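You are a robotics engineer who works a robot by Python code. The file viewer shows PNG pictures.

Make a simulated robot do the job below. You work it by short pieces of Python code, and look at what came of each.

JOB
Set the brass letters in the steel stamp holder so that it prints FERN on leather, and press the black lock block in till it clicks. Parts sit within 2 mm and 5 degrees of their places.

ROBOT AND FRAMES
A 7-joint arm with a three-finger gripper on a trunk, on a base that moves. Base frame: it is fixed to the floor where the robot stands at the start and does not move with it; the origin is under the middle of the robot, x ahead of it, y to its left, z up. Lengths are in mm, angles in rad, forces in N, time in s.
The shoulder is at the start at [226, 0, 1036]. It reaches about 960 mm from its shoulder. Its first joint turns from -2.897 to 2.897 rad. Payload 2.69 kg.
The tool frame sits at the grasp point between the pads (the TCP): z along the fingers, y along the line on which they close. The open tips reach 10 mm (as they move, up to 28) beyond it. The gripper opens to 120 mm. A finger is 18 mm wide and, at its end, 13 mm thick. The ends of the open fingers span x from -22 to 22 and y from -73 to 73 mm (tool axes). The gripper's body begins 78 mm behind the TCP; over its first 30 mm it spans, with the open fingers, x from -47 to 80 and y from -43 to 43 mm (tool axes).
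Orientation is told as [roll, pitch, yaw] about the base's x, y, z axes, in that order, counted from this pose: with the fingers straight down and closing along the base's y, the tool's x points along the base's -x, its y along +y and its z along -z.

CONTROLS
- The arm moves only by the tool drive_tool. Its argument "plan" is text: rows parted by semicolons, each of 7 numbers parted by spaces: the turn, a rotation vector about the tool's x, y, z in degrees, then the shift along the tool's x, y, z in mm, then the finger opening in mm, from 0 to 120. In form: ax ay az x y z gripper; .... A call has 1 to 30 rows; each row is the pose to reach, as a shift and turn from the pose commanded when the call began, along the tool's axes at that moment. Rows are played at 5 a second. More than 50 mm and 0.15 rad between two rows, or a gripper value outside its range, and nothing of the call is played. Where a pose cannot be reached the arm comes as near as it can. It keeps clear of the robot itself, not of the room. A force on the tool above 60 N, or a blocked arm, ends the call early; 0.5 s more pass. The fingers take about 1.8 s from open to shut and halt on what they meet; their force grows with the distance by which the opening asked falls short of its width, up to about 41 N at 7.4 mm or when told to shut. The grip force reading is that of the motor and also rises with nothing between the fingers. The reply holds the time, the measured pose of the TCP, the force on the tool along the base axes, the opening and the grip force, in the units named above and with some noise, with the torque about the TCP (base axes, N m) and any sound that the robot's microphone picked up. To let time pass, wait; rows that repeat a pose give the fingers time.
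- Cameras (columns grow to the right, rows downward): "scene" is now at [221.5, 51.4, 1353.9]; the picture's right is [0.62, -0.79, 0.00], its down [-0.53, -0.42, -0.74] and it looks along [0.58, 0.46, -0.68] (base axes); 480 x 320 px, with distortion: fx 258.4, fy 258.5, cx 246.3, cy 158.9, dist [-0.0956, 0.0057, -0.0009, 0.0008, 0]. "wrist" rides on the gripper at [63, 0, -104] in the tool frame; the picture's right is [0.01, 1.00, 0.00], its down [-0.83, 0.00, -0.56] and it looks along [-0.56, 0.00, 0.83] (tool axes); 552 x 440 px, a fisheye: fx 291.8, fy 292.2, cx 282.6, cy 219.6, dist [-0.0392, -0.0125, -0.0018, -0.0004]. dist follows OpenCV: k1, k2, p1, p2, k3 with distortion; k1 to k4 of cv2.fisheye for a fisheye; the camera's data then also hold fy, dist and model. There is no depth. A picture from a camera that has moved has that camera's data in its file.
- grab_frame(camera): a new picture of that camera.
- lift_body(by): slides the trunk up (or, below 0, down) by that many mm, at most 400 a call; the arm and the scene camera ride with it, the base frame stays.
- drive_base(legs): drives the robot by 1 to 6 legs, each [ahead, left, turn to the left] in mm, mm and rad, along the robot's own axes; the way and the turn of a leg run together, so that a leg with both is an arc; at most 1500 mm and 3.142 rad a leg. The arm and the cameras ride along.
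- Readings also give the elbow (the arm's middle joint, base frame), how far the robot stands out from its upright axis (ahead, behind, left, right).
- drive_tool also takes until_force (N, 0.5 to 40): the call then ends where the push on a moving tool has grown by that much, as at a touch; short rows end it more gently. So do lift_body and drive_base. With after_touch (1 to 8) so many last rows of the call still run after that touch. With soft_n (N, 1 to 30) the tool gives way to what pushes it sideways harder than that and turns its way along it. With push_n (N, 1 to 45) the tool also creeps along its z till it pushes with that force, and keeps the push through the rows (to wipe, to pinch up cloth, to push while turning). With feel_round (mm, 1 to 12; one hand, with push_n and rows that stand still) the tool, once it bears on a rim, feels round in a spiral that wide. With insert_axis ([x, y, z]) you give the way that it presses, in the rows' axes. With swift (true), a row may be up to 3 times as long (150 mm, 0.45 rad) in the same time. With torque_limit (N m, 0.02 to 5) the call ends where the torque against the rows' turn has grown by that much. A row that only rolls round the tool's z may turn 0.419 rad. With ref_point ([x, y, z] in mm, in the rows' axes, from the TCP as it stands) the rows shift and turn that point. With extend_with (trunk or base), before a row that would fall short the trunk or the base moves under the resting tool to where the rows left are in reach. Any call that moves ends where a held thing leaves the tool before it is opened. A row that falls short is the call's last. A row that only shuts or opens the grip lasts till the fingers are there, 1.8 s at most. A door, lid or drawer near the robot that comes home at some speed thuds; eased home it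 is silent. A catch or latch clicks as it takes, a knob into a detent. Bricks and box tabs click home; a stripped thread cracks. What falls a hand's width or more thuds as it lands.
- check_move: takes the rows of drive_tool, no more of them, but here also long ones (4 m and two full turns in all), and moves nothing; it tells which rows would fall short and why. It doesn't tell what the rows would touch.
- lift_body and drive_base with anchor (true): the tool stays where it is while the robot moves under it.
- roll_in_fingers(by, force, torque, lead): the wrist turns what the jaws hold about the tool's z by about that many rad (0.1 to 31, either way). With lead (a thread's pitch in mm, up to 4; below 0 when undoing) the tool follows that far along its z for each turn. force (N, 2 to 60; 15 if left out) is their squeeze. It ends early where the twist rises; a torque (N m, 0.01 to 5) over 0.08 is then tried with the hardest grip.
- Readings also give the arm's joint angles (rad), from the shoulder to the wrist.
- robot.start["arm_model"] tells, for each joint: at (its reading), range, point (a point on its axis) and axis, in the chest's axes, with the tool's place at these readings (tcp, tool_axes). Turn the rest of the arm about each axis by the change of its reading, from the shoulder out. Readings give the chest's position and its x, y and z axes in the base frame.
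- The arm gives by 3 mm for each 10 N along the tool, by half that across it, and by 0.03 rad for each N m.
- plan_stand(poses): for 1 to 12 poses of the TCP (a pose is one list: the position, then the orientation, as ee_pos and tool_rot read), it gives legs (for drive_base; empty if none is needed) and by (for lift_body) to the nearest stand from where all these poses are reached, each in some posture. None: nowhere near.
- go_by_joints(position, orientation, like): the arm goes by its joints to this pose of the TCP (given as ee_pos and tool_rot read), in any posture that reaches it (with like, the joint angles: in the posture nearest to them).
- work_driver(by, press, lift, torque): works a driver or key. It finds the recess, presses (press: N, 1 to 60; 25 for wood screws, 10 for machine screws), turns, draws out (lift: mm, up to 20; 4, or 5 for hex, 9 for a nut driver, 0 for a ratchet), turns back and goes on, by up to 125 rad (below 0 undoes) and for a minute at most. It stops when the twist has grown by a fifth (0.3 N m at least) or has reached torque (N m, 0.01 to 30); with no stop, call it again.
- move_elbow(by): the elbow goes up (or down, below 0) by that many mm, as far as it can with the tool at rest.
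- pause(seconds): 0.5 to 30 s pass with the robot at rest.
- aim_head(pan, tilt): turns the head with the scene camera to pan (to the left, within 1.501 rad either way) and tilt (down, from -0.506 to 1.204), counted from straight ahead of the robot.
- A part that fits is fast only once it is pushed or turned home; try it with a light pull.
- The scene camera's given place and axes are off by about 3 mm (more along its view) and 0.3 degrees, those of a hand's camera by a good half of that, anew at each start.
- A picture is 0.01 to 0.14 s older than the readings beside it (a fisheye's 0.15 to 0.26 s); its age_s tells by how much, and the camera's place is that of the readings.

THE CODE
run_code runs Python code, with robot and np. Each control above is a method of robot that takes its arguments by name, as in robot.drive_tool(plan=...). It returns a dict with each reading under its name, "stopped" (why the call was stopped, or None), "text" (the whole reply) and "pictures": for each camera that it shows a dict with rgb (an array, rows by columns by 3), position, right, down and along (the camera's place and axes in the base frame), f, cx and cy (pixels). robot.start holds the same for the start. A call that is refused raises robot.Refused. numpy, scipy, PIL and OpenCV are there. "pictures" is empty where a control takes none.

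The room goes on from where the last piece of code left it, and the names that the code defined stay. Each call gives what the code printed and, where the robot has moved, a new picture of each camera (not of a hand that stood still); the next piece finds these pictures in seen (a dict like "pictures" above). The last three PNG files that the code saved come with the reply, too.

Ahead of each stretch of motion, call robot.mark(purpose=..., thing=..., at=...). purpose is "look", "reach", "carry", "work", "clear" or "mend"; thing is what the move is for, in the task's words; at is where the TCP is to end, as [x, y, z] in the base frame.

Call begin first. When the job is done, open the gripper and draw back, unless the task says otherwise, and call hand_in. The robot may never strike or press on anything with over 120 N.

Request:
begin()

```text
The code runs in /workdir/runs/start0.
time_s: 0.0
ee_pos: [329.8, 418.0, 1035.6]
tool_rot: [0.0, -0.001, -0.001]
contact_force: [-0.3, -0.4, 0.2]
moment: [0.01, 0.04, -0.04]
opening: 119.9
gripper_force: 0.0
joint angles: [-0.363, 1.826, -1.133, 1.847, -1.187, 1.902, -0.81]
elbow: [536.3, 150.5, 1140.3]
trunk travel left (down, up): [-613.0, 0.0]
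robot x, y, heading: [-1.2, -1.1, 0.001]
stands out: [606.0, 306.0, 500.0, 306.0]
chest position: [125.6, -1.6, 1035.9]
chest axes: [[1.0, 0.0, 0.0], [0.0, 1.0, 0.0], [0.0, 0.0, 1.0]]
head pan, tilt: [0.665, 0.742]
at 0 s; pictures: scene, wrist
```

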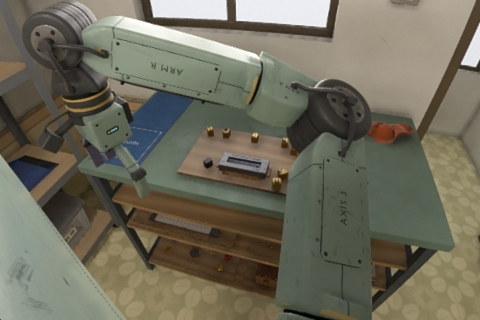

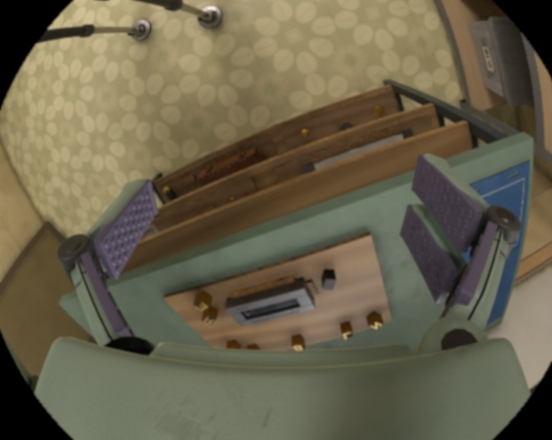

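```python
from PIL import Image
import cv2
s=robot.start
for k,v in s.items():
    if k not in('pictures',): print(k,v)
for c,p in s['pictures'].items():
    print(c,{k:v for k,v in p.items() if k!='rgb'})
def crop(p,box,sc,name):
    im=Image.fromarray(p['rgb'] if isinstance(p,dict) else p).crop(box); im=im.resize((im.width*sc,im.height*sc),Image.BICUBIC); im.save(name)
crop(s['pictures']['scene'],(160,110,320,210),7,'a.png')
crop(s['pictures']['wrist'],(150,220,410,370),5,'b.png')
```

```text
stopped None
text time_s: 0.0
ee_pos: [329.8, 418.0, 1035.6]
tool_rot: [0.0, -0.001, -0.001]
contact_force: [-0.3, -0.4, 0.2]
moment: [0.01, 0.04, -0.04]
opening: 119.9
gripper_force: 0.0
joint angles: [-0.363, 1.826, -1.133, 1.847, -1.187, 1.902, -0.81]
elbow: [536.3, 150.5, 1140.3]
trunk travel left (down, up): [-613.0, 0.0]
robot x, y, heading: [-1.2, -1.1, 0.001]
stands out: [606.0, 306.0, 500.0, 306.0]
chest position: [125.6, -1.6, 1035.9]
chest axes: [[1.0, 0.0, 0.0], [0.0, 1.0, 0.0], [0.0, 0.0, 1.0]]
head pan, tilt: [0.665, 0.742]
time_s 0.0
ee_pos [329.8, 418.0, 1035.6]
tool_rot [0.0, -0.001, -0.001]
contact_force [-0.3, -0.4, 0.2]
moment [0.01, 0.04, -0.04]
opening 119.9
gripper_force 0.0
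joint angles [-0.363, 1.826, -1.133, 1.847, -1.187, 1.902, -0.81]
elbow [536.3, 150.5, 1140.3]
trunk travel left (down, up) [-613.0, 0.0]
robot x, y, heading [-1.2, -1.1, 0.001]
stands out [606.0, 306.0, 500.0, 306.0]
chest position [125.6, -1.6, 1035.9]
chest axes [[1.0, 0.0, 0.0], [0.0, 1.0, 0.0], [0.0, 0.0, 1.0]]
head pan, tilt [0.665, 0.742]
arm_model {'at': [-0.36216, 1.82527, -1.13307, 1.84743, -1.18717, 1.90241, -0.80913], 'range': [[-2.86234, 2.86234], [-1.15192, 2.16421], [-2.56563, 2.56563], [0.03491, 2.56563], [-2.86234, 2.86234], [-2.00713, 2.00713], [-3.00197, 3.00197]], 'point': [[100.0, 0.0, 100.0], [100.0, 0.0, 0.0], [197.7, 37.0, 27.2], [411.0, 152.0, 105.1], [362.5, 250.3, 155.1], [203.0, 418.0, 234.9], [203.0, 418.0, 164.9]], 'axis': [[0.0, 0.0, -1.0], [0.3544, -0.9351, 0.0], [0.905, 0.3429, 0.2517], [-0.063, -0.4771, 0.8766], [-0.6518, 0.6848, 0.3259], [-0.7244, -0.6894, -0.0002], [-0.0001, 0.0004, -1.0]], 'slides': [False, False, False, False, False, False, False], 'tcp': [203.0, 418.1, -0.5], 'tool_axes': [[-1.0, 0.0009, 0.0001], [0.0009, 1.0, 0.0004], [-0.0001, 0.0004, -1.0]]}
scene {'position': array([ 221.5,   51.4, 1353.9]), 'right': array([ 0.6174, -0.7866,  0.    ]), 'down': array([-0.5309, -0.4168, -0.7378]), 'along': array([ 0.5804,  0.4556, -0.675 ]), 'f': 258.4, 'cx': 246.3, 'cy': 158.9, 'fy': 258.5, 'dist': array([-0.0956,  0.0057, -0.0009,  0.0008,  0.    ]), 'model': 'radial', 'age_s': 0.039}
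wrist {'position': array([ 265.6,  416.7, 1139.8]), 'right': array([-2.6e-03,  1.0e+00, -7.0e-04]), 'down': array([0.831 , 0.0026, 0.5563]), 'along': array([ 5.563e-01,  8.000e-04, -8.310e-01]), 'f': 291.8, 'cx': 282.6, 'cy': 219.6, 'fy': 292.2, 'dist': array([-0.0392, -0.0125, -0.0018, -0.0004]), 'model': 'fisheye', 'age_s': 0.169}
at 0 s; pictures: a.png, b.png
```

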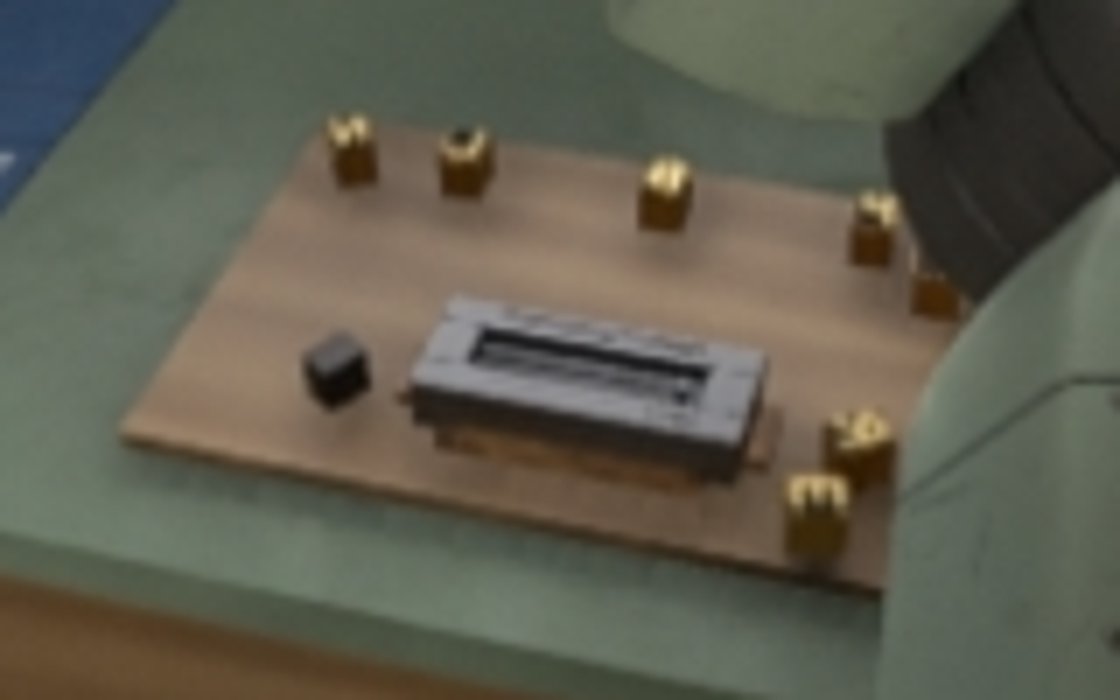

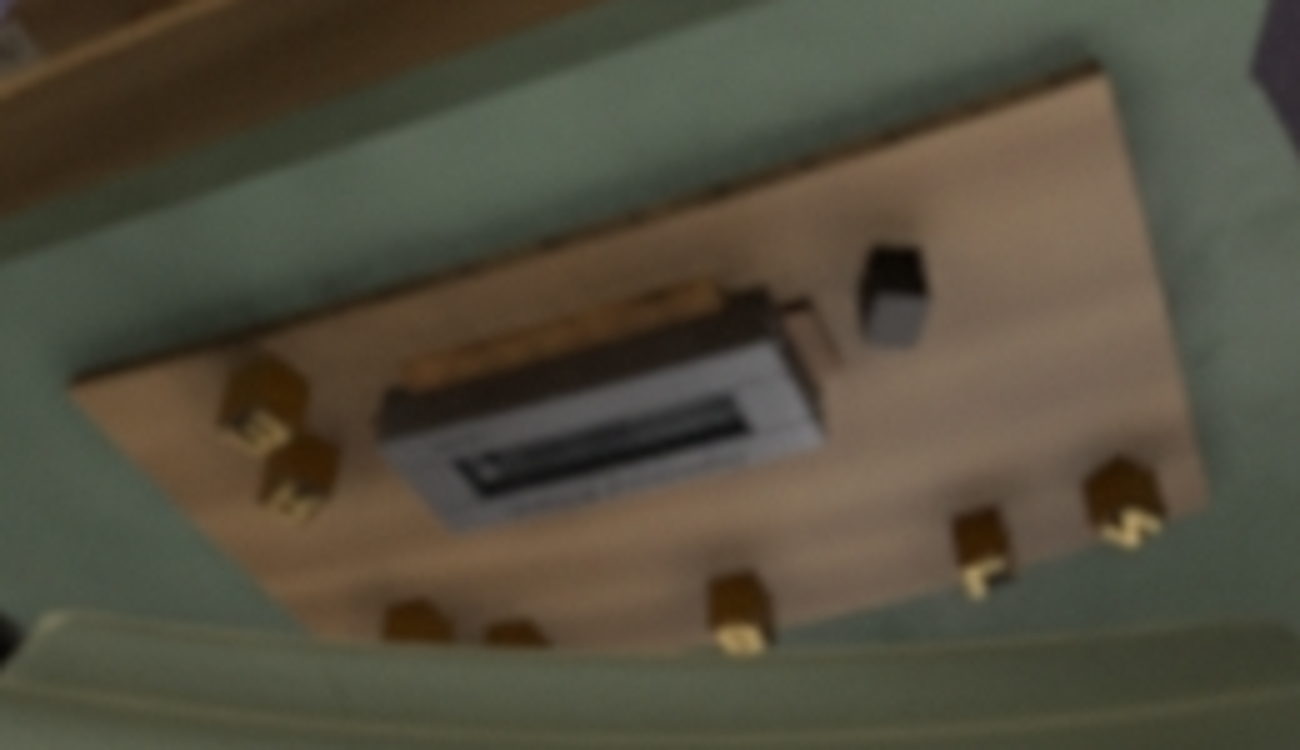

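```python
from scipy.spatial.transform import Rotation as Rot
from scipy.optimize import least_squares
def KD(p):
    return np.array([[p['f'],0,p['cx']],[0,p['fy'],p['cy']],[0,0,1.]]),np.array(p['dist'],float)
def Rc(p):
    M=np.array([p['right'],p['down'],p['along']],float).T
    u,_,vt=np.linalg.svd(M); return u@vt
def ray(p,uv):
    K,D=KD(p); uv=np.array(uv,float).reshape(-1,1,2)
    n=cv2.fisheye.undistortPoints(uv,K,D) if p['model']=='fisheye' else cv2.undistortPoints(uv,K,D)
    n=n.reshape(-1,2); d=np.c_[n,np.ones(len(n))]@Rc(p).T
    return (d/np.linalg.norm(d,axis=1)[:,None]).squeeze()
def proj(p,X):
    K,D=KD(p); X=np.array(X,float); sh=X.shape[:-1]; c=(X.reshape(-1,3)-p['position'])@Rc(p)
    if p['model']=='fisheye':
        r=np.hypot(c[:,0],c[:,1]); th=np.arctan2(r,c[:,2]); td=th*(1+D[0]*th**2+D[1]*th**4+D[2]*th**6+D[3]*th**8)
        s_=td/np.maximum(r,1e-9); uv=np.c_[K[0,0]*c[:,0]*s_+K[0,2],K[1,1]*c[:,1]*s_+K[1,2]]
    else:
        uv=cv2.projectPoints(c.reshape(-1,1,3),np.zeros(3),np.zeros(3),K,D)[0].reshape(-1,2)
    return uv.reshape(sh+(2,))
def onz(p,uv,z):
    d=ray(p,uv); d2=np.atleast_2d(d); t=(z-p['position'][2])/d2[:,2]
    return (p['position']+d2*t[:,None]).squeeze()
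def tri(obs):
    A=np.zeros((3,3));b=np.zeros(3)
    for p,uv in obs:
        d=ray(p,uv);M=np.eye(3)-np.outer(d,d);A+=M;b+=M@p['position']
    X=np.linalg.solve(A,b)
    return X,[np.round(proj(p,X)-uv,1) for p,uv in obs]
S0=s['pictures']['scene'];W0=s['pictures']['wrist']
def sa(x,y):return np.array([160+(x+.5)/7-.5,110+(y+.5)/7-.5])
def wb(x,y):return np.array([150+(x+.5)/5-.5,220+(y+.5)/5-.5])
np.set_printoptions(precision=2,suppress=True,linewidth=150)
for n,a,b in [('boardNL',(122,430),(1105,72)),('boardFL',(325,122),(1212,502)),('block',(337,355),(893,318)),('hNL',(412,382),(775,343)),('hFL',(455,297),(825,440)),('hFR',(765,352),(455,533)),('hNR',(742,443),(382,443)),('S',(349,130),(1130,528)),('L',(463,143),(983,578)),('B',(666,174),(742,638)),('E',(817,490),(257,430)),('x',(858,428),(293,502))]:
    print(n,*tri([(S0,sa(*a)),(W0,wb(*b))]))
```

```text
boardNL [517.36 548.39 806.91] [array([-0.3,  1. ]), array([0.6, 2.1])]
boardFL [737.1  642.91 805.77] [array([0. , 0.1]), array([0.1, 0.2])]
block [592.01 488.45 831.77] [array([-0.1,  0.8]), array([0.5, 1.3])]
hNL [599.55 451.78 833.26] [array([-0.1,  0.4]), array([0.3, 0.8])]
hFL [649.03 471.73 834.19] [array([-0. ,  0.8]), array([0.5, 1.3])]
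hFR [700.04 343.   838.07] [array([-0.1,  0.7]), array([0.4, 1.1])]
hNR [653.67 322.2  833.88] [array([-0.1,  0.8]), array([0.4, 1.2])]
S [708.43 593.28 836.69] [array([0.1, 0.6]), array([0.5, 0.9])]
L [731.2  539.04 839.89] [array([0. , 0.7]), array([0.5, 1. ])]
B [773.28 449.22 837.9 ] [array([0. , 0.7]), array([0.5, 1.1])]
E [644.42 281.02 839.88] [array([-0.2,  1.2]), array([0.5, 1.8])]
x [682.84 286.52 840.86] [array([-0.1,  0.9]), array([0.5, 1.4])]
at 0 s; pictures: none, as the robot has not moved
```

```python
print('far letters',onz(S0,[sa(877,207),sa(935,262)],838))
print('table edge',onz(S0,[(79,166),(180,191),(280,211),(453,246)],800))
print('table edge w',onz(W0,[(533,160),(300,225),(150,275)],800))
print('board NR',onz(W0,wb(70,385),806))
yaw=np.radians(22.7)
P=[[592,488,830],[650,397,830],[644,281,830],[683,286,830],[773,449,830],[790,345,830]]
print(robot.plan_stand(poses=[p+[0,0,yaw] for p in P]))
print(robot.plan_stand(poses=[p+[0,0,yaw] for p in P+[[708,593,830],[731,539,830]]]))
def ortho(p,c,z,w,h,res,ang,name=None):
    # top view: up = direction ang, right = ang-90
    n=np.array([np.cos(ang),np.sin(ang),0]);r=np.array([np.sin(ang),-np.cos(ang),0])
    W=int(w/res);H=int(h/res)
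    u,v=np.meshgrid((np.arange(W)-W/2)*res,(H/2-np.arange(H))*res)
    X=np.array([c[0],c[1],z])+u[...,None]*r+v[...,None]*n
    m=proj(p,X).astype(np.float32)
    im=cv2.remap(p['rgb'],m[...,0],m[...,1],cv2.INTER_CUBIC)
    im=np.clip(im,0,255).astype(np.uint8)
    if name: Image.fromarray(im).save(name)
    return im
def avg(cam,n=8):
    L=[robot.grab_frame(camera=cam)['pictures'][cam] for i in range(n)]
    p=dict(L[-1]); p['f32']=np.mean([l['rgb'].astype(np.float32) for l in L],0); p['rgb']=np.round(p['f32']).astype(np.uint8)
    for k in('position','right','down','along'): p[k]=np.mean([l[k] for l in L],0)
    p['sd']=np.std([l['position'] for l in L],0)
    return p
Sa=avg('scene');Wa=avg('wrist');print(Sa['sd'],Wa['sd'],Sa['position'],Wa['position'])
ortho(Sa,(690,420),838,460,300,0.4,yaw,'a.png');ortho(Wa,(690,420),838,460,300,0.4,yaw,'b.png');
```

```text
far letters [[816.57 359.92 838.  ]
 [798.73 318.47 838.  ]]
table edge [[ 338.04  827.87  800.  ]
 [ 477.01  489.46  800.  ]
 [ 593.44  231.37  800.  ]
 [ 761.35 -171.47  800.  ]]
table edge w [[367.15 852.24 800.  ]
 [502.22 441.79 800.  ]
 [613.56 178.86 800.  ]]
board NR [663.69 193.8  806.  ]
{'stopped': None, 'text': 'legs: [[75.0, 150.0, 0.0]]\nby: 0.0', 'legs': [[75.0, 150.0, 0.0]], 'by': 0.0, 'pictures': {}}
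{'stopped': None, 'text': 'legs: [[150.0, 150.0, 0.0]]\nby: 0.0', 'legs': [[150.0, 150.0, 0.0]], 'by': 0.0, 'pictures': {}}
[0. 0. 0.] [0. 0. 0.] [ 221.5   51.4 1353.9] [ 265.6  416.7 1139.8]
at 0 s; pictures: scene, wrist, a.png, b.png
```

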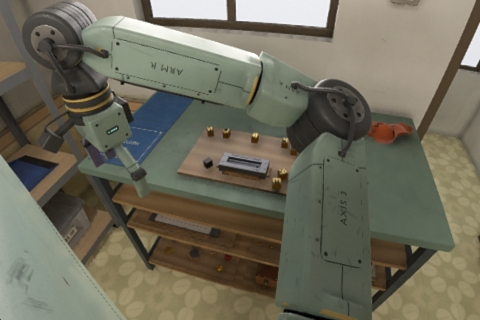

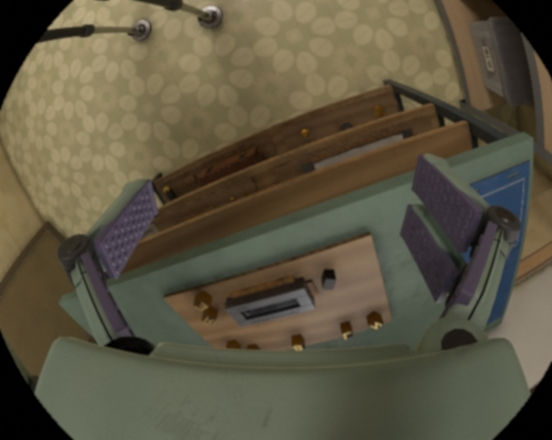

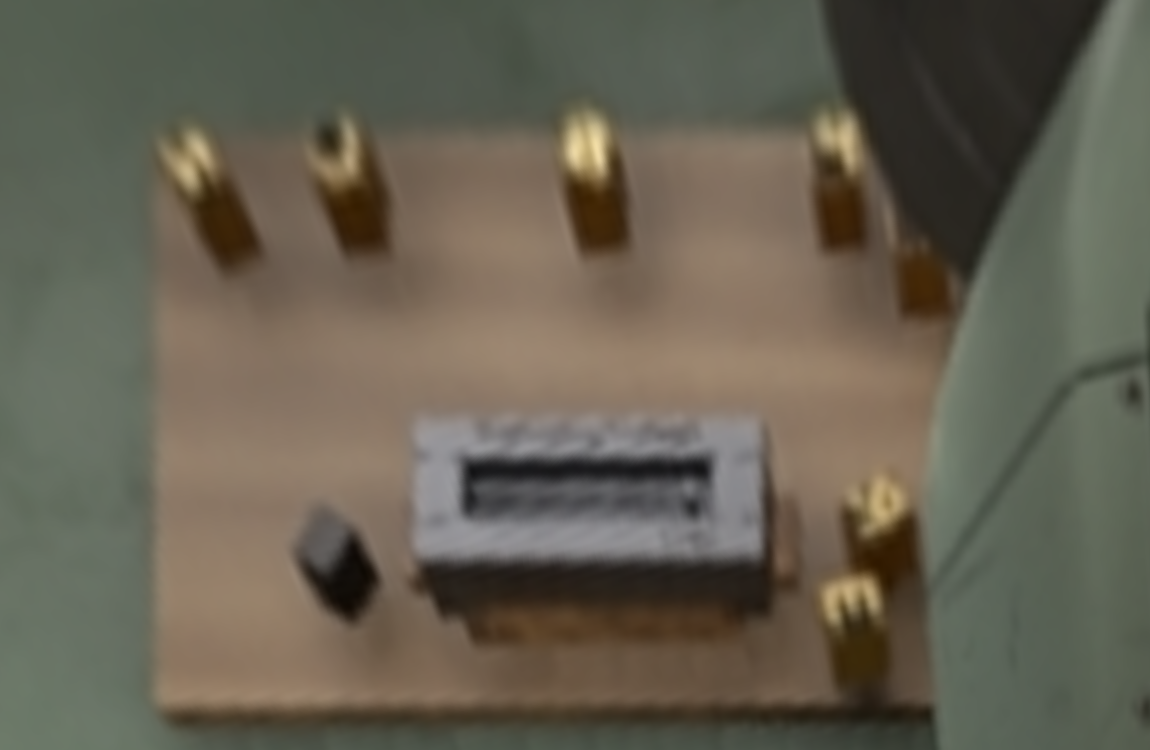

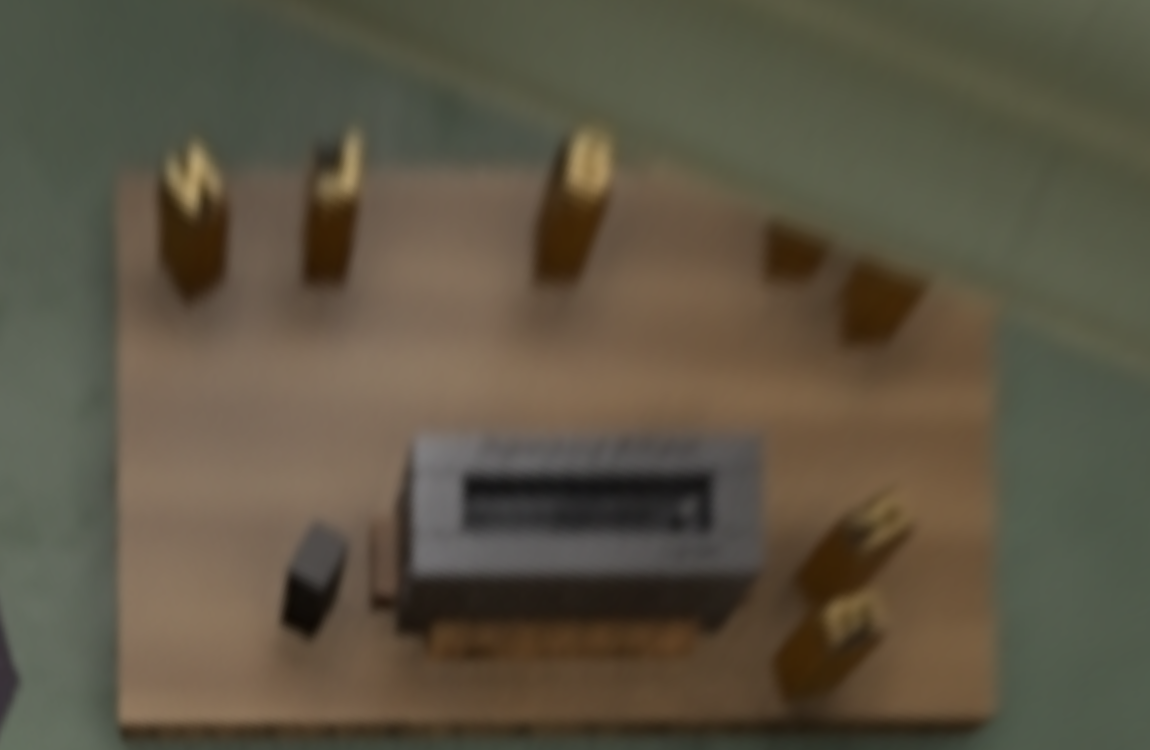

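```python
R0=np.diag([-1.,1,-1])
def Rt(rpy): return Rot.from_euler('xyz',rpy).as_matrix()@R0
def Ry(deg): return Rt([0,0,np.radians(deg)])
last=s
cmd={'p':np.array(s['ee_pos']),'R':Rt(s['tool_rot']),'g':120.}
def show(r):
    print({k:r.get(k) for k in('stopped','time_s','ee_pos','tool_rot','contact_force','moment','opening','gripper_force','joint angles','elbow')})
    ex=[l for l in r['text'].split('\n') if l.split(':')[0] not in s]
    if ex: print(ex)
def rows2plan(rows):
    out=[]
    for p,R,g in rows:
        rv=np.degrees(Rot.from_matrix(cmd['R'].T@R).as_rotvec()); d=cmd['R'].T@(np.array(p)-cmd['p'])
        out.append(' '.join('%.3f'%x for x in [*rv,*d,g]))
    return '; '.join(out)
def path(pts,R=None,g=None,step=40,astep=0.13,rad=30,rotv=None,rspan=(0,1),gspan=(0,0.7)):
    # rounded polyline with eased speed
    P=[cmd['p']]+[np.array(p,float) for p in pts]
    Q=[P[0]]
    for i in range(1,len(P)-1):
        a,b,c=P[i-1],P[i],P[i+1]; la,lc=np.linalg.norm(a-b),np.linalg.norm(c-b)
        A=b+(a-b)/la*min(rad,la*.5);C=b+(c-b)/lc*min(rad,lc*.5)
        Q+=[(1-t)**2*A+2*t*(1-t)*b+t*t*C for t in np.linspace(0,1,12)]
    Q.append(P[-1]);Q=np.array(Q);L=np.r_[0,np.cumsum(np.linalg.norm(np.diff(Q,axis=0),axis=1))]
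    R=cmd['R'] if R is None else R; g=cmd['g'] if g is None else g
    rv=Rot.from_matrix(R@cmd['R'].T).as_rotvec() if rotv is None else np.array(rotv)
    for n in range(2,80):
        t=np.arange(0,n+1)/n; a=.25
        u=np.where(t<a,t*t/(2*a),np.where(t>1-a,1-a-(1-t)**2/(2*a),t-a/2))/(1-a)
        w=np.clip((u-rspan[0])/(rspan[1]-rspan[0]),0,1)
        if np.diff(u).max()*L[-1]<=step and np.diff(w).max()*np.linalg.norm(rv)<=astep:break
    rows=[]
    for i in range(1,n+1):
        p=np.array([np.interp(u[i]*L[-1],L,Q[:,k]) for k in range(3)])
        gg=g if t[i]>=gspan[0] else cmd['g']
        rows.append((p,Rot.from_rotvec(rv*w[i]).as_matrix()@cmd['R'],gg))
    return rows
def play(rows,**kw):
    global last
    r=robot.drive_tool(plan=rows2plan(rows),**kw); last=r
    cmd['p'],cmd['R'],cmd['g']=np.array(rows[-1][0],float),rows[-1][1],rows[-1][2]
    show(r); return r
def chk(rows): print(robot.check_move(plan=rows2plan(rows))['text'])
rows=path([(683,378,925)],Ry(22.7));print(len(rows));chk(rows)
```

```text
13
every row is in reach
at 0 s; pictures: scene, wrist
```

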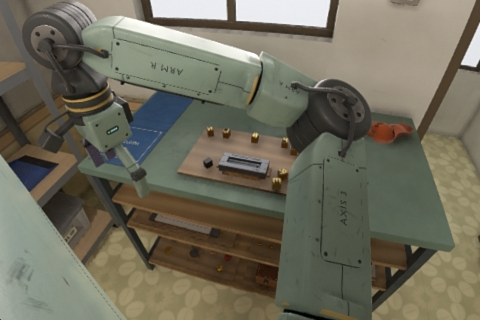

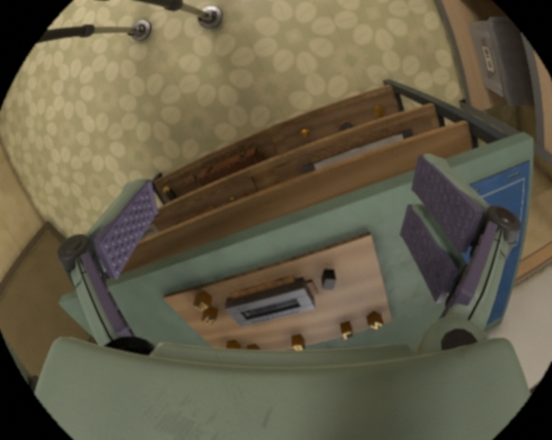

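```python
robot.mark(purpose='look',thing='steel stamp holder and brass letters',at=[683,378,925])
r=play(rows)
W1=avg('wrist',12);S1=avg('scene');r1=r
print(W1['position'],r['chest position'],r['robot x, y, heading'])
ortho(W1,(690,420),838,400,260,0.3,yaw,'a.png');ortho(W1,(650,397),834,170,90,0.13,yaw,'b.png');
```

```text
{'stopped': None, 'time_s': 3.0, 'ee_pos': [683.3, 378.8, 923.8], 'tool_rot': [0.003, 0.0, 0.394], 'contact_force': [0.3, 0.7, -0.4], 'moment': [-0.01, -0.02, 0.01], 'opening': 119.9, 'gripper_force': 0.0, 'joint angles': [0.0, 1.749, -1.463, 1.353, -1.417, 1.71, -2.162], 'elbow': [581.4, 36.6, 1105.0]}
["joints allow a turn about the tool's z of: [5.236, -0.698]"]
[ 624.6  351.3 1027.4] [127.0, -0.6, 1036.3] [-1.2, -1.1, 0.001]
at 3 s; pictures: scene, wrist, a.png, b.png
```

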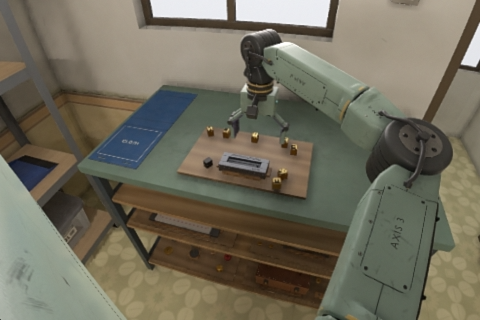

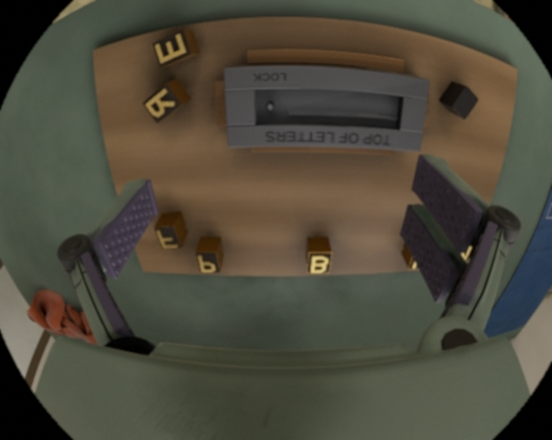

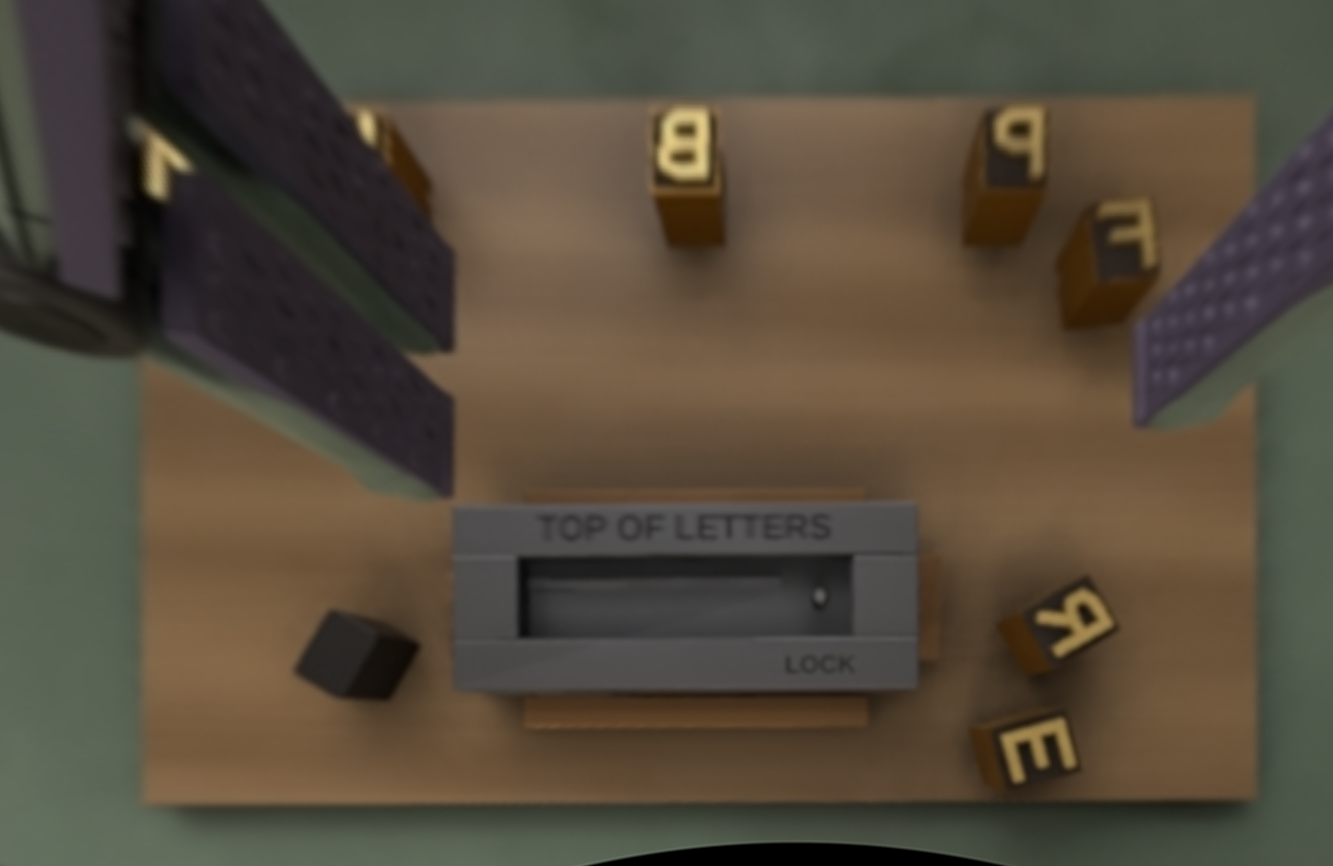

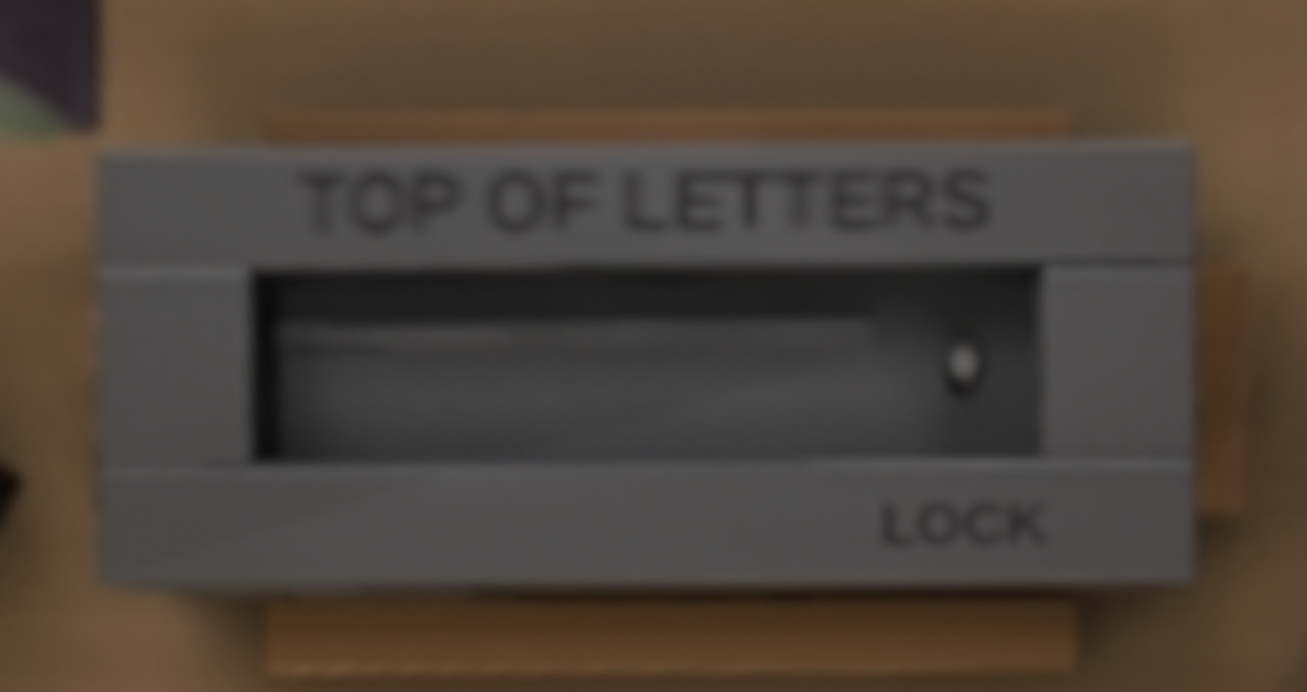

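```python
def zoom(p,box,sc,name=None,gain=1.,gam=1.,pts=None,lines=None,rot=False):
    im=p.get('f32',p['rgb']).astype(np.float32)[box[1]:box[3],box[0]:box[2]]
    im=cv2.resize(im,None,fx=sc,fy=sc,interpolation=cv2.INTER_CUBIC)
    im=(np.clip(im*gain/255,0,1)**gam*255).astype(np.uint8).copy()
    f=lambda uv:tuple(int(round(x*16)) for x in((np.array(uv)-box[:2]+.5)*sc-.5))
    if pts is not None:
        for q in pts: cv2.circle(im,f(q),40,(255,0,0),-1,cv2.LINE_AA,4)
    if lines is not None:
        for a,b in lines:
            uv=proj(p,np.linspace(a,b,12))
            for i in range(11): cv2.line(im,f(uv[i]),f(uv[i+1]),(0,255,255),1,cv2.LINE_AA,4)
    if rot: im=im[::-1,::-1]
    if name: Image.fromarray(im).save(name)
    return im
zoom(W1,(210,40,490,160),5,'a.png',2.2,.8);zoom(W1,(130,15,220,130),9,'b.png',1.5,.7);zoom(S1,(190,115,320,200),10,'c.png',1.2,.8);
```

```text
at 3 s; pictures: a.png, b.png, c.png
```

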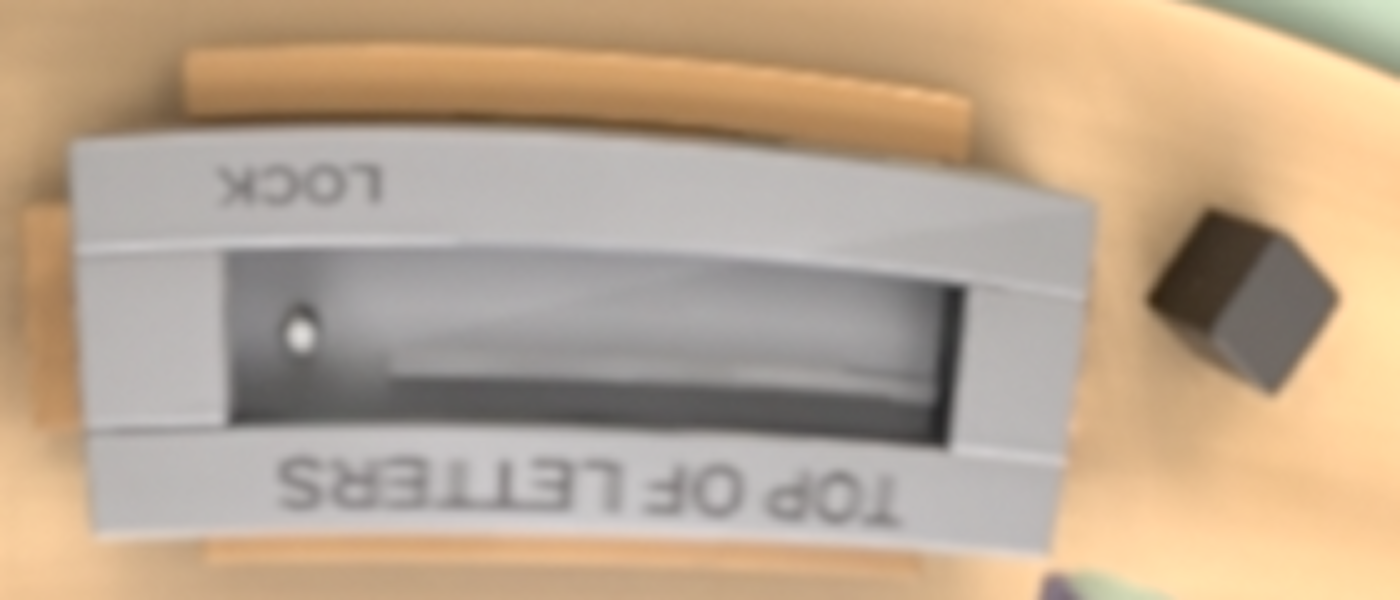

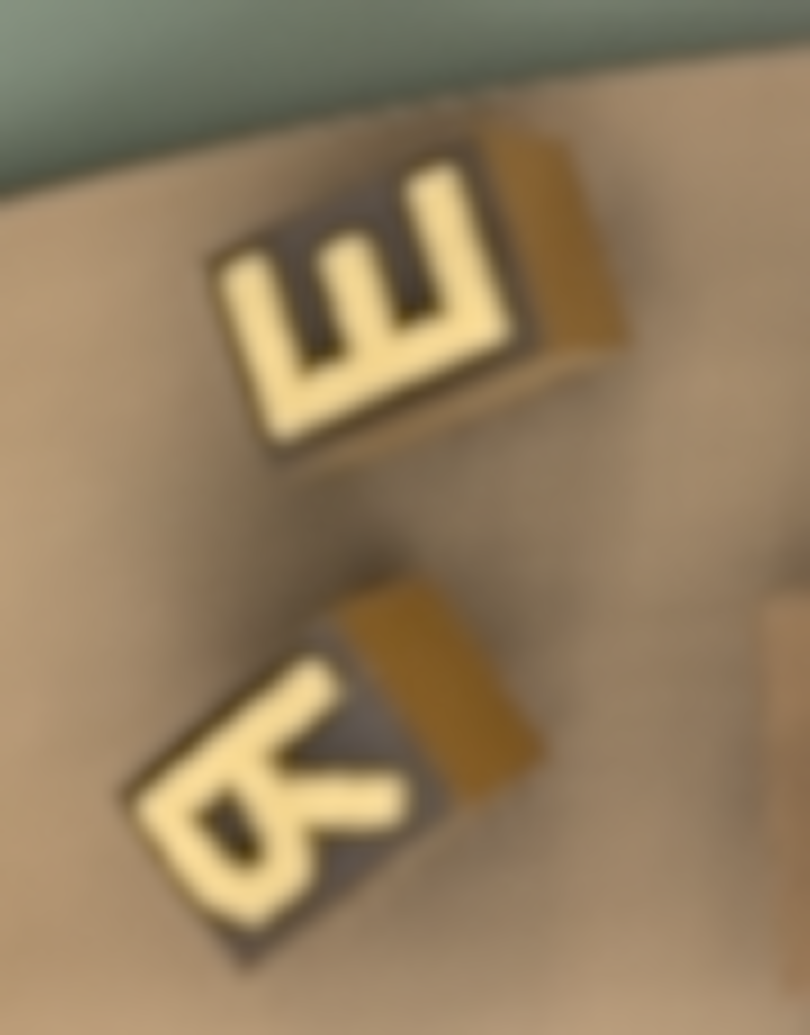

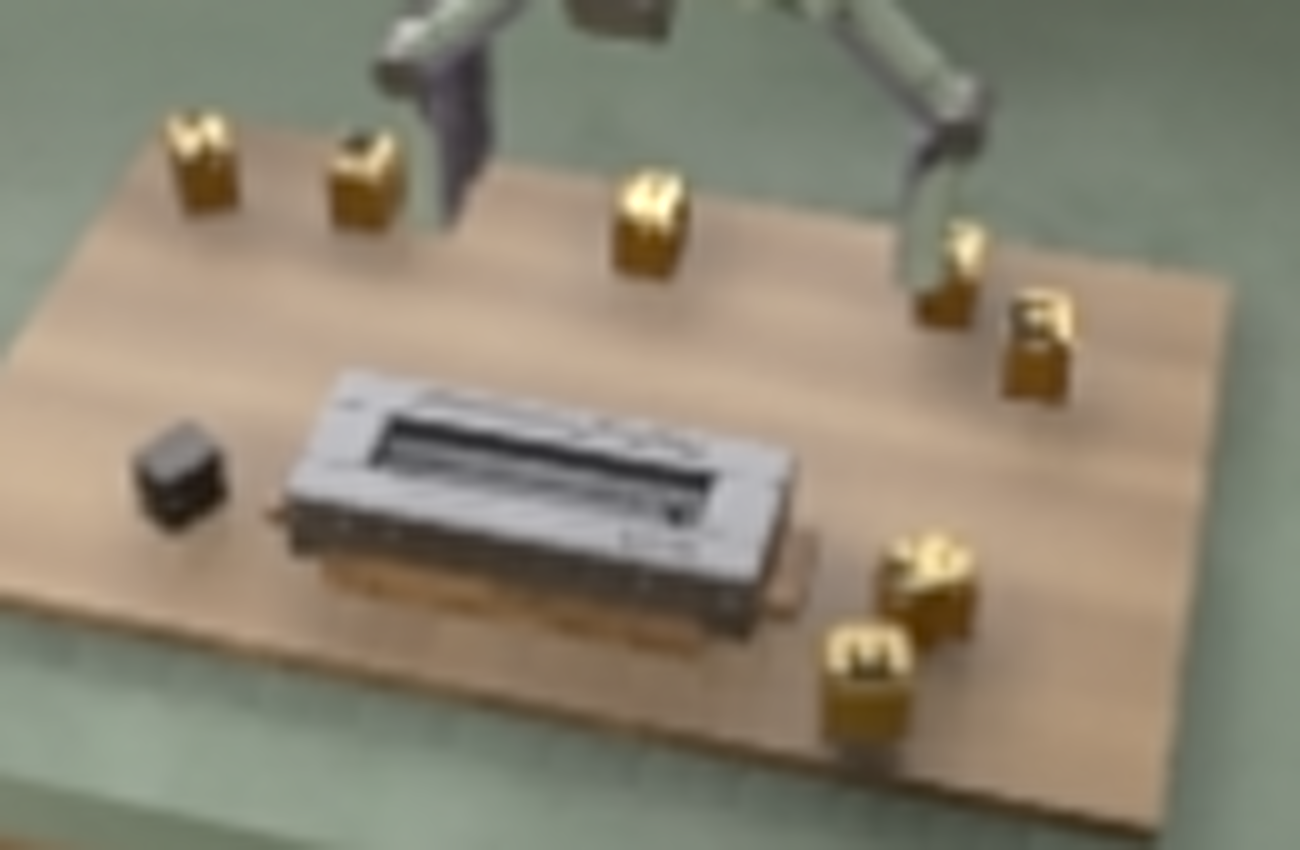

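```python
robot.mark(purpose='reach',thing='brass letter N',at=[708,592,890])
r=robot.drive_base(legs=[[35,160,0]]);show(r);print(r['robot x, y, heading'],r['chest position'])
x0,y0,h0=r1['robot x, y, heading'];x1,y1,h1=r['robot x, y, heading']
dR=Rot.from_euler('z',h1-h0).as_matrix()
cmd['p']=dR@(cmd['p']-[x0,y0,0])+[x1,y1,0];cmd['R']=dR@cmd['R'];print(cmd)
if not r['stopped'] and np.linalg.norm(cmd['p']-r['ee_pos'])<6:
    r=play(path([(708,592,890)],Ry(-22),50))
    W2=avg('wrist',12);S2=avg('scene');r2=r
    print(W2['position'],r['chest position'],r['robot x, y, heading'])
    zoom(W2,(190,100,380,260),6,'a.png',1.4,.8)
```

```text
{'stopped': None, 'time_s': 5.0, 'ee_pos': [717.2, 533.5, 923.9], 'tool_rot': [0.003, 0.001, 0.391], 'contact_force': [-0.2, 0.2, 0.3], 'moment': [0.04, 0.0, 0.0], 'opening': 119.9, 'gripper_force': 0.0, 'joint angles': [0.0, 1.749, -1.464, 1.356, -1.417, 1.712, -2.159], 'elbow': [613.1, 189.9, 1103.4]}
[37.5, 157.3, -0.004] [159.8, 156.8, 1036.1]
{'p': array([723.59, 532.97, 925.  ]), 'R': array([[-0.92, -0.38, -0.  ],
       [-0.38,  0.92,  0.  ],
       [ 0.  ,  0.  , -1.  ]]), 'g': 120.0}
at 5 s; pictures: scene, wrist
```

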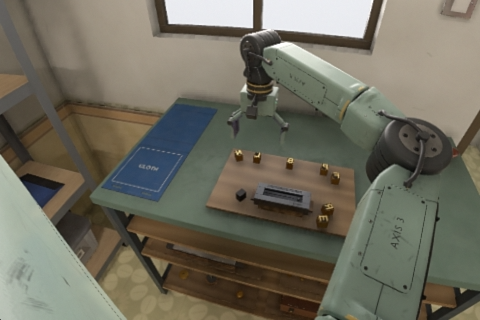

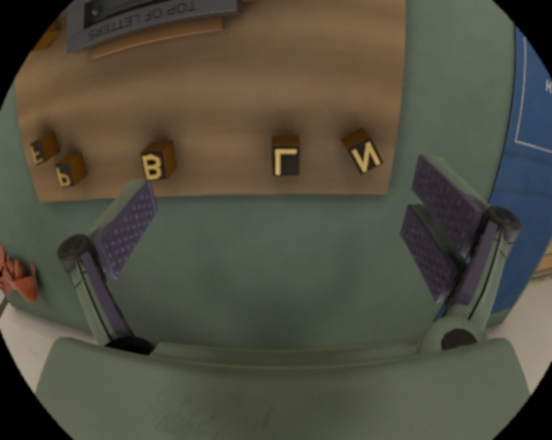

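```python
r2=r
cmd['p']=np.array([716.9,532.9,924.8]);cmd['R']=Ry(22.7-0.17)
W2=avg('wrist',12);S2=avg('scene');print(W2['position'],W2['right'],W1['right'])
def grid(im,c,w,h,res,ang): return im
ortho(W2,(708,592),837,80,80,0.1,yaw,'a.png');zoom(W2,(250,110,400,200),8,'b.png',1.5,.7);ortho(W2,(690,420),838,400,260,0.3,yaw,'c.png');
```

```text
[ 658.7  508.  1027.5] [-0.39  0.92  0.  ] [-0.39  0.92  0.  ]
at 5 s; pictures: a.png, b.png, c.png
```

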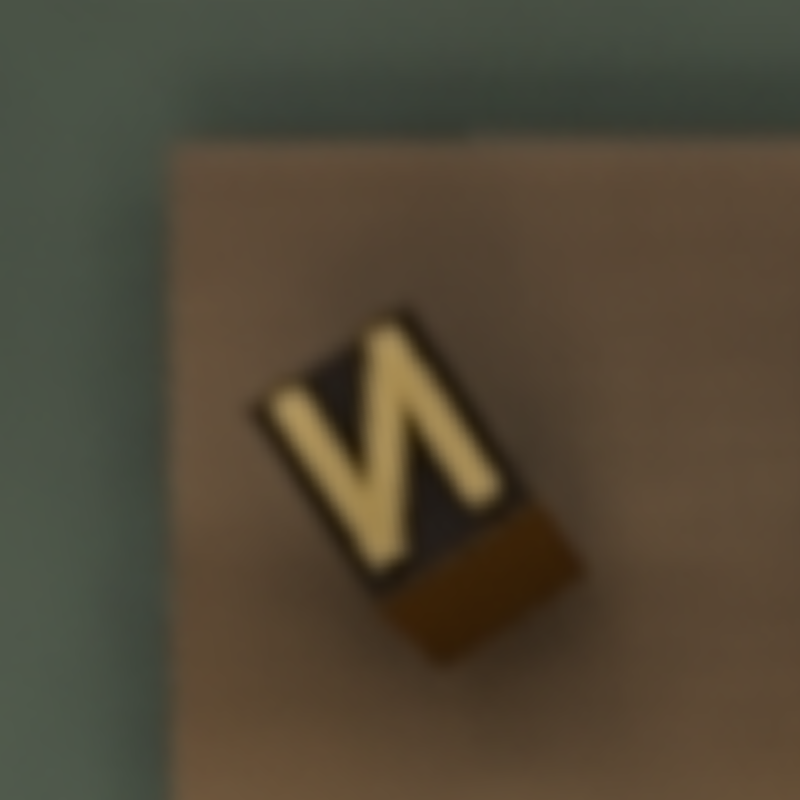

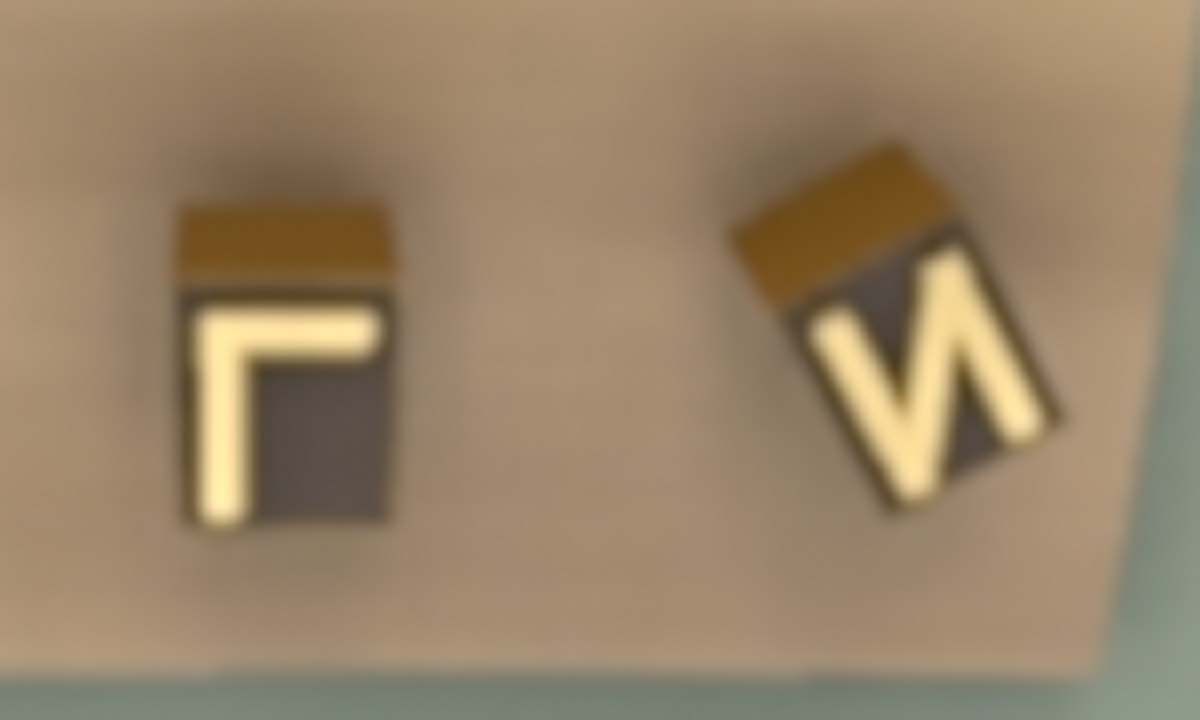

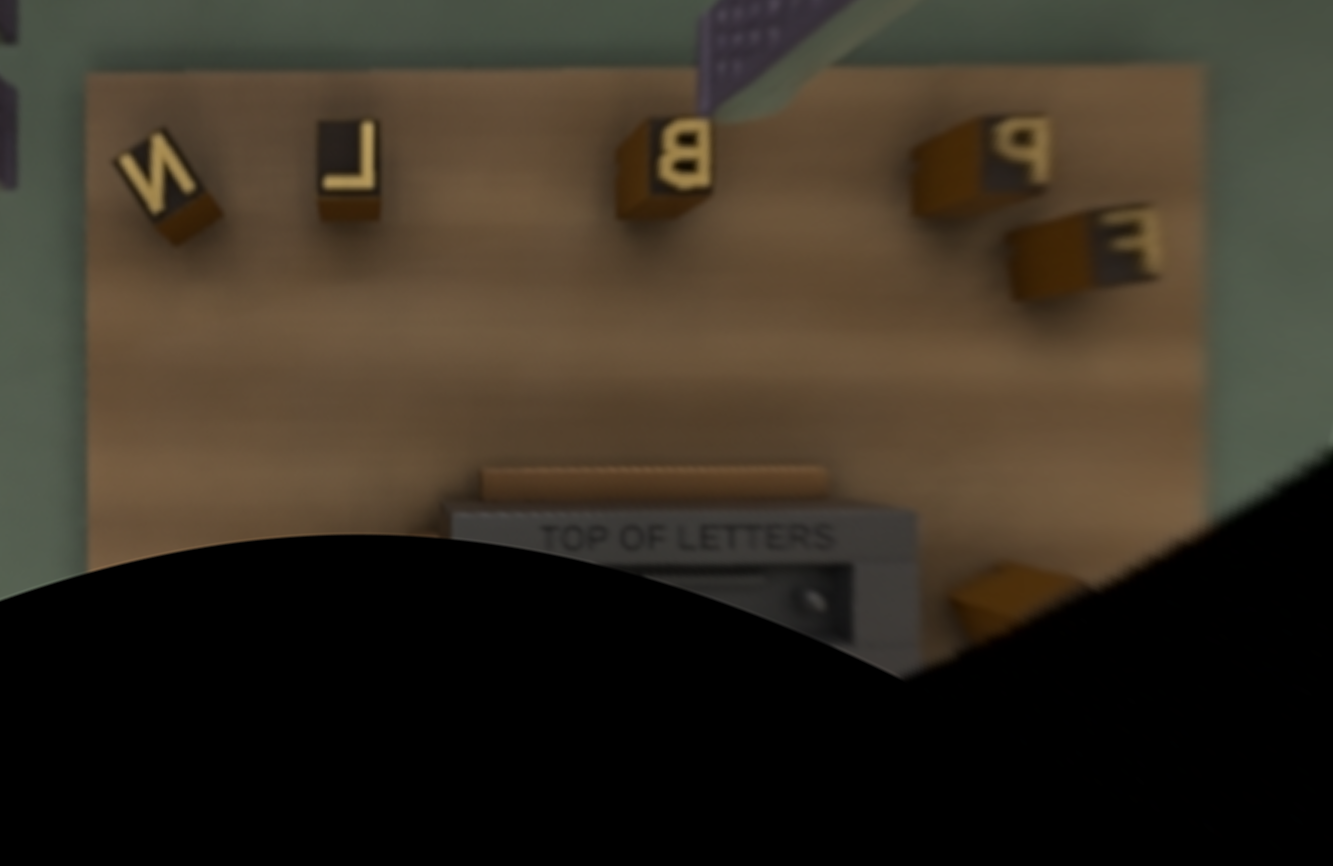

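```python
robot.mark(purpose='reach',thing='brass letter N',at=[703.2,591.3,880])
r=play(path([(703.2,591.3,880)],Ry(-35.3),44))
W3=avg('wrist',12);S3=avg('scene');r3=r
print(W3['position'],r['chest position'],r['robot x, y, heading'])
zoom(W3,(190,90,380,260),6,'a.png',1.6,.75);ortho(W3,(703.2,591.3),837,80,80,0.1,np.radians(-35.3),'b.png');
```

```text
{'stopped': None, 'time_s': 7.4, 'ee_pos': [704.8, 593.7, 877.7], 'tool_rot': [-0.004, -0.003, -0.615], 'contact_force': [0.2, -0.6, 0.3], 'moment': [-0.02, -0.01, -0.01], 'opening': 44.4, 'gripper_force': 0.1, 'joint angles': [-0.155, 1.721, -1.567, 1.236, -1.429, 1.628, -1.133], 'elbow': [607.2, 245.9, 1089.7]}
["joints allow a turn about the tool's z of: [4.189, -1.745]"]
[651.2 629.5 982.3] [160.7, 158.4, 1035.4] [37.6, 157.7, -0.004]
at 7 s; pictures: scene, wrist, a.png, b.png
```

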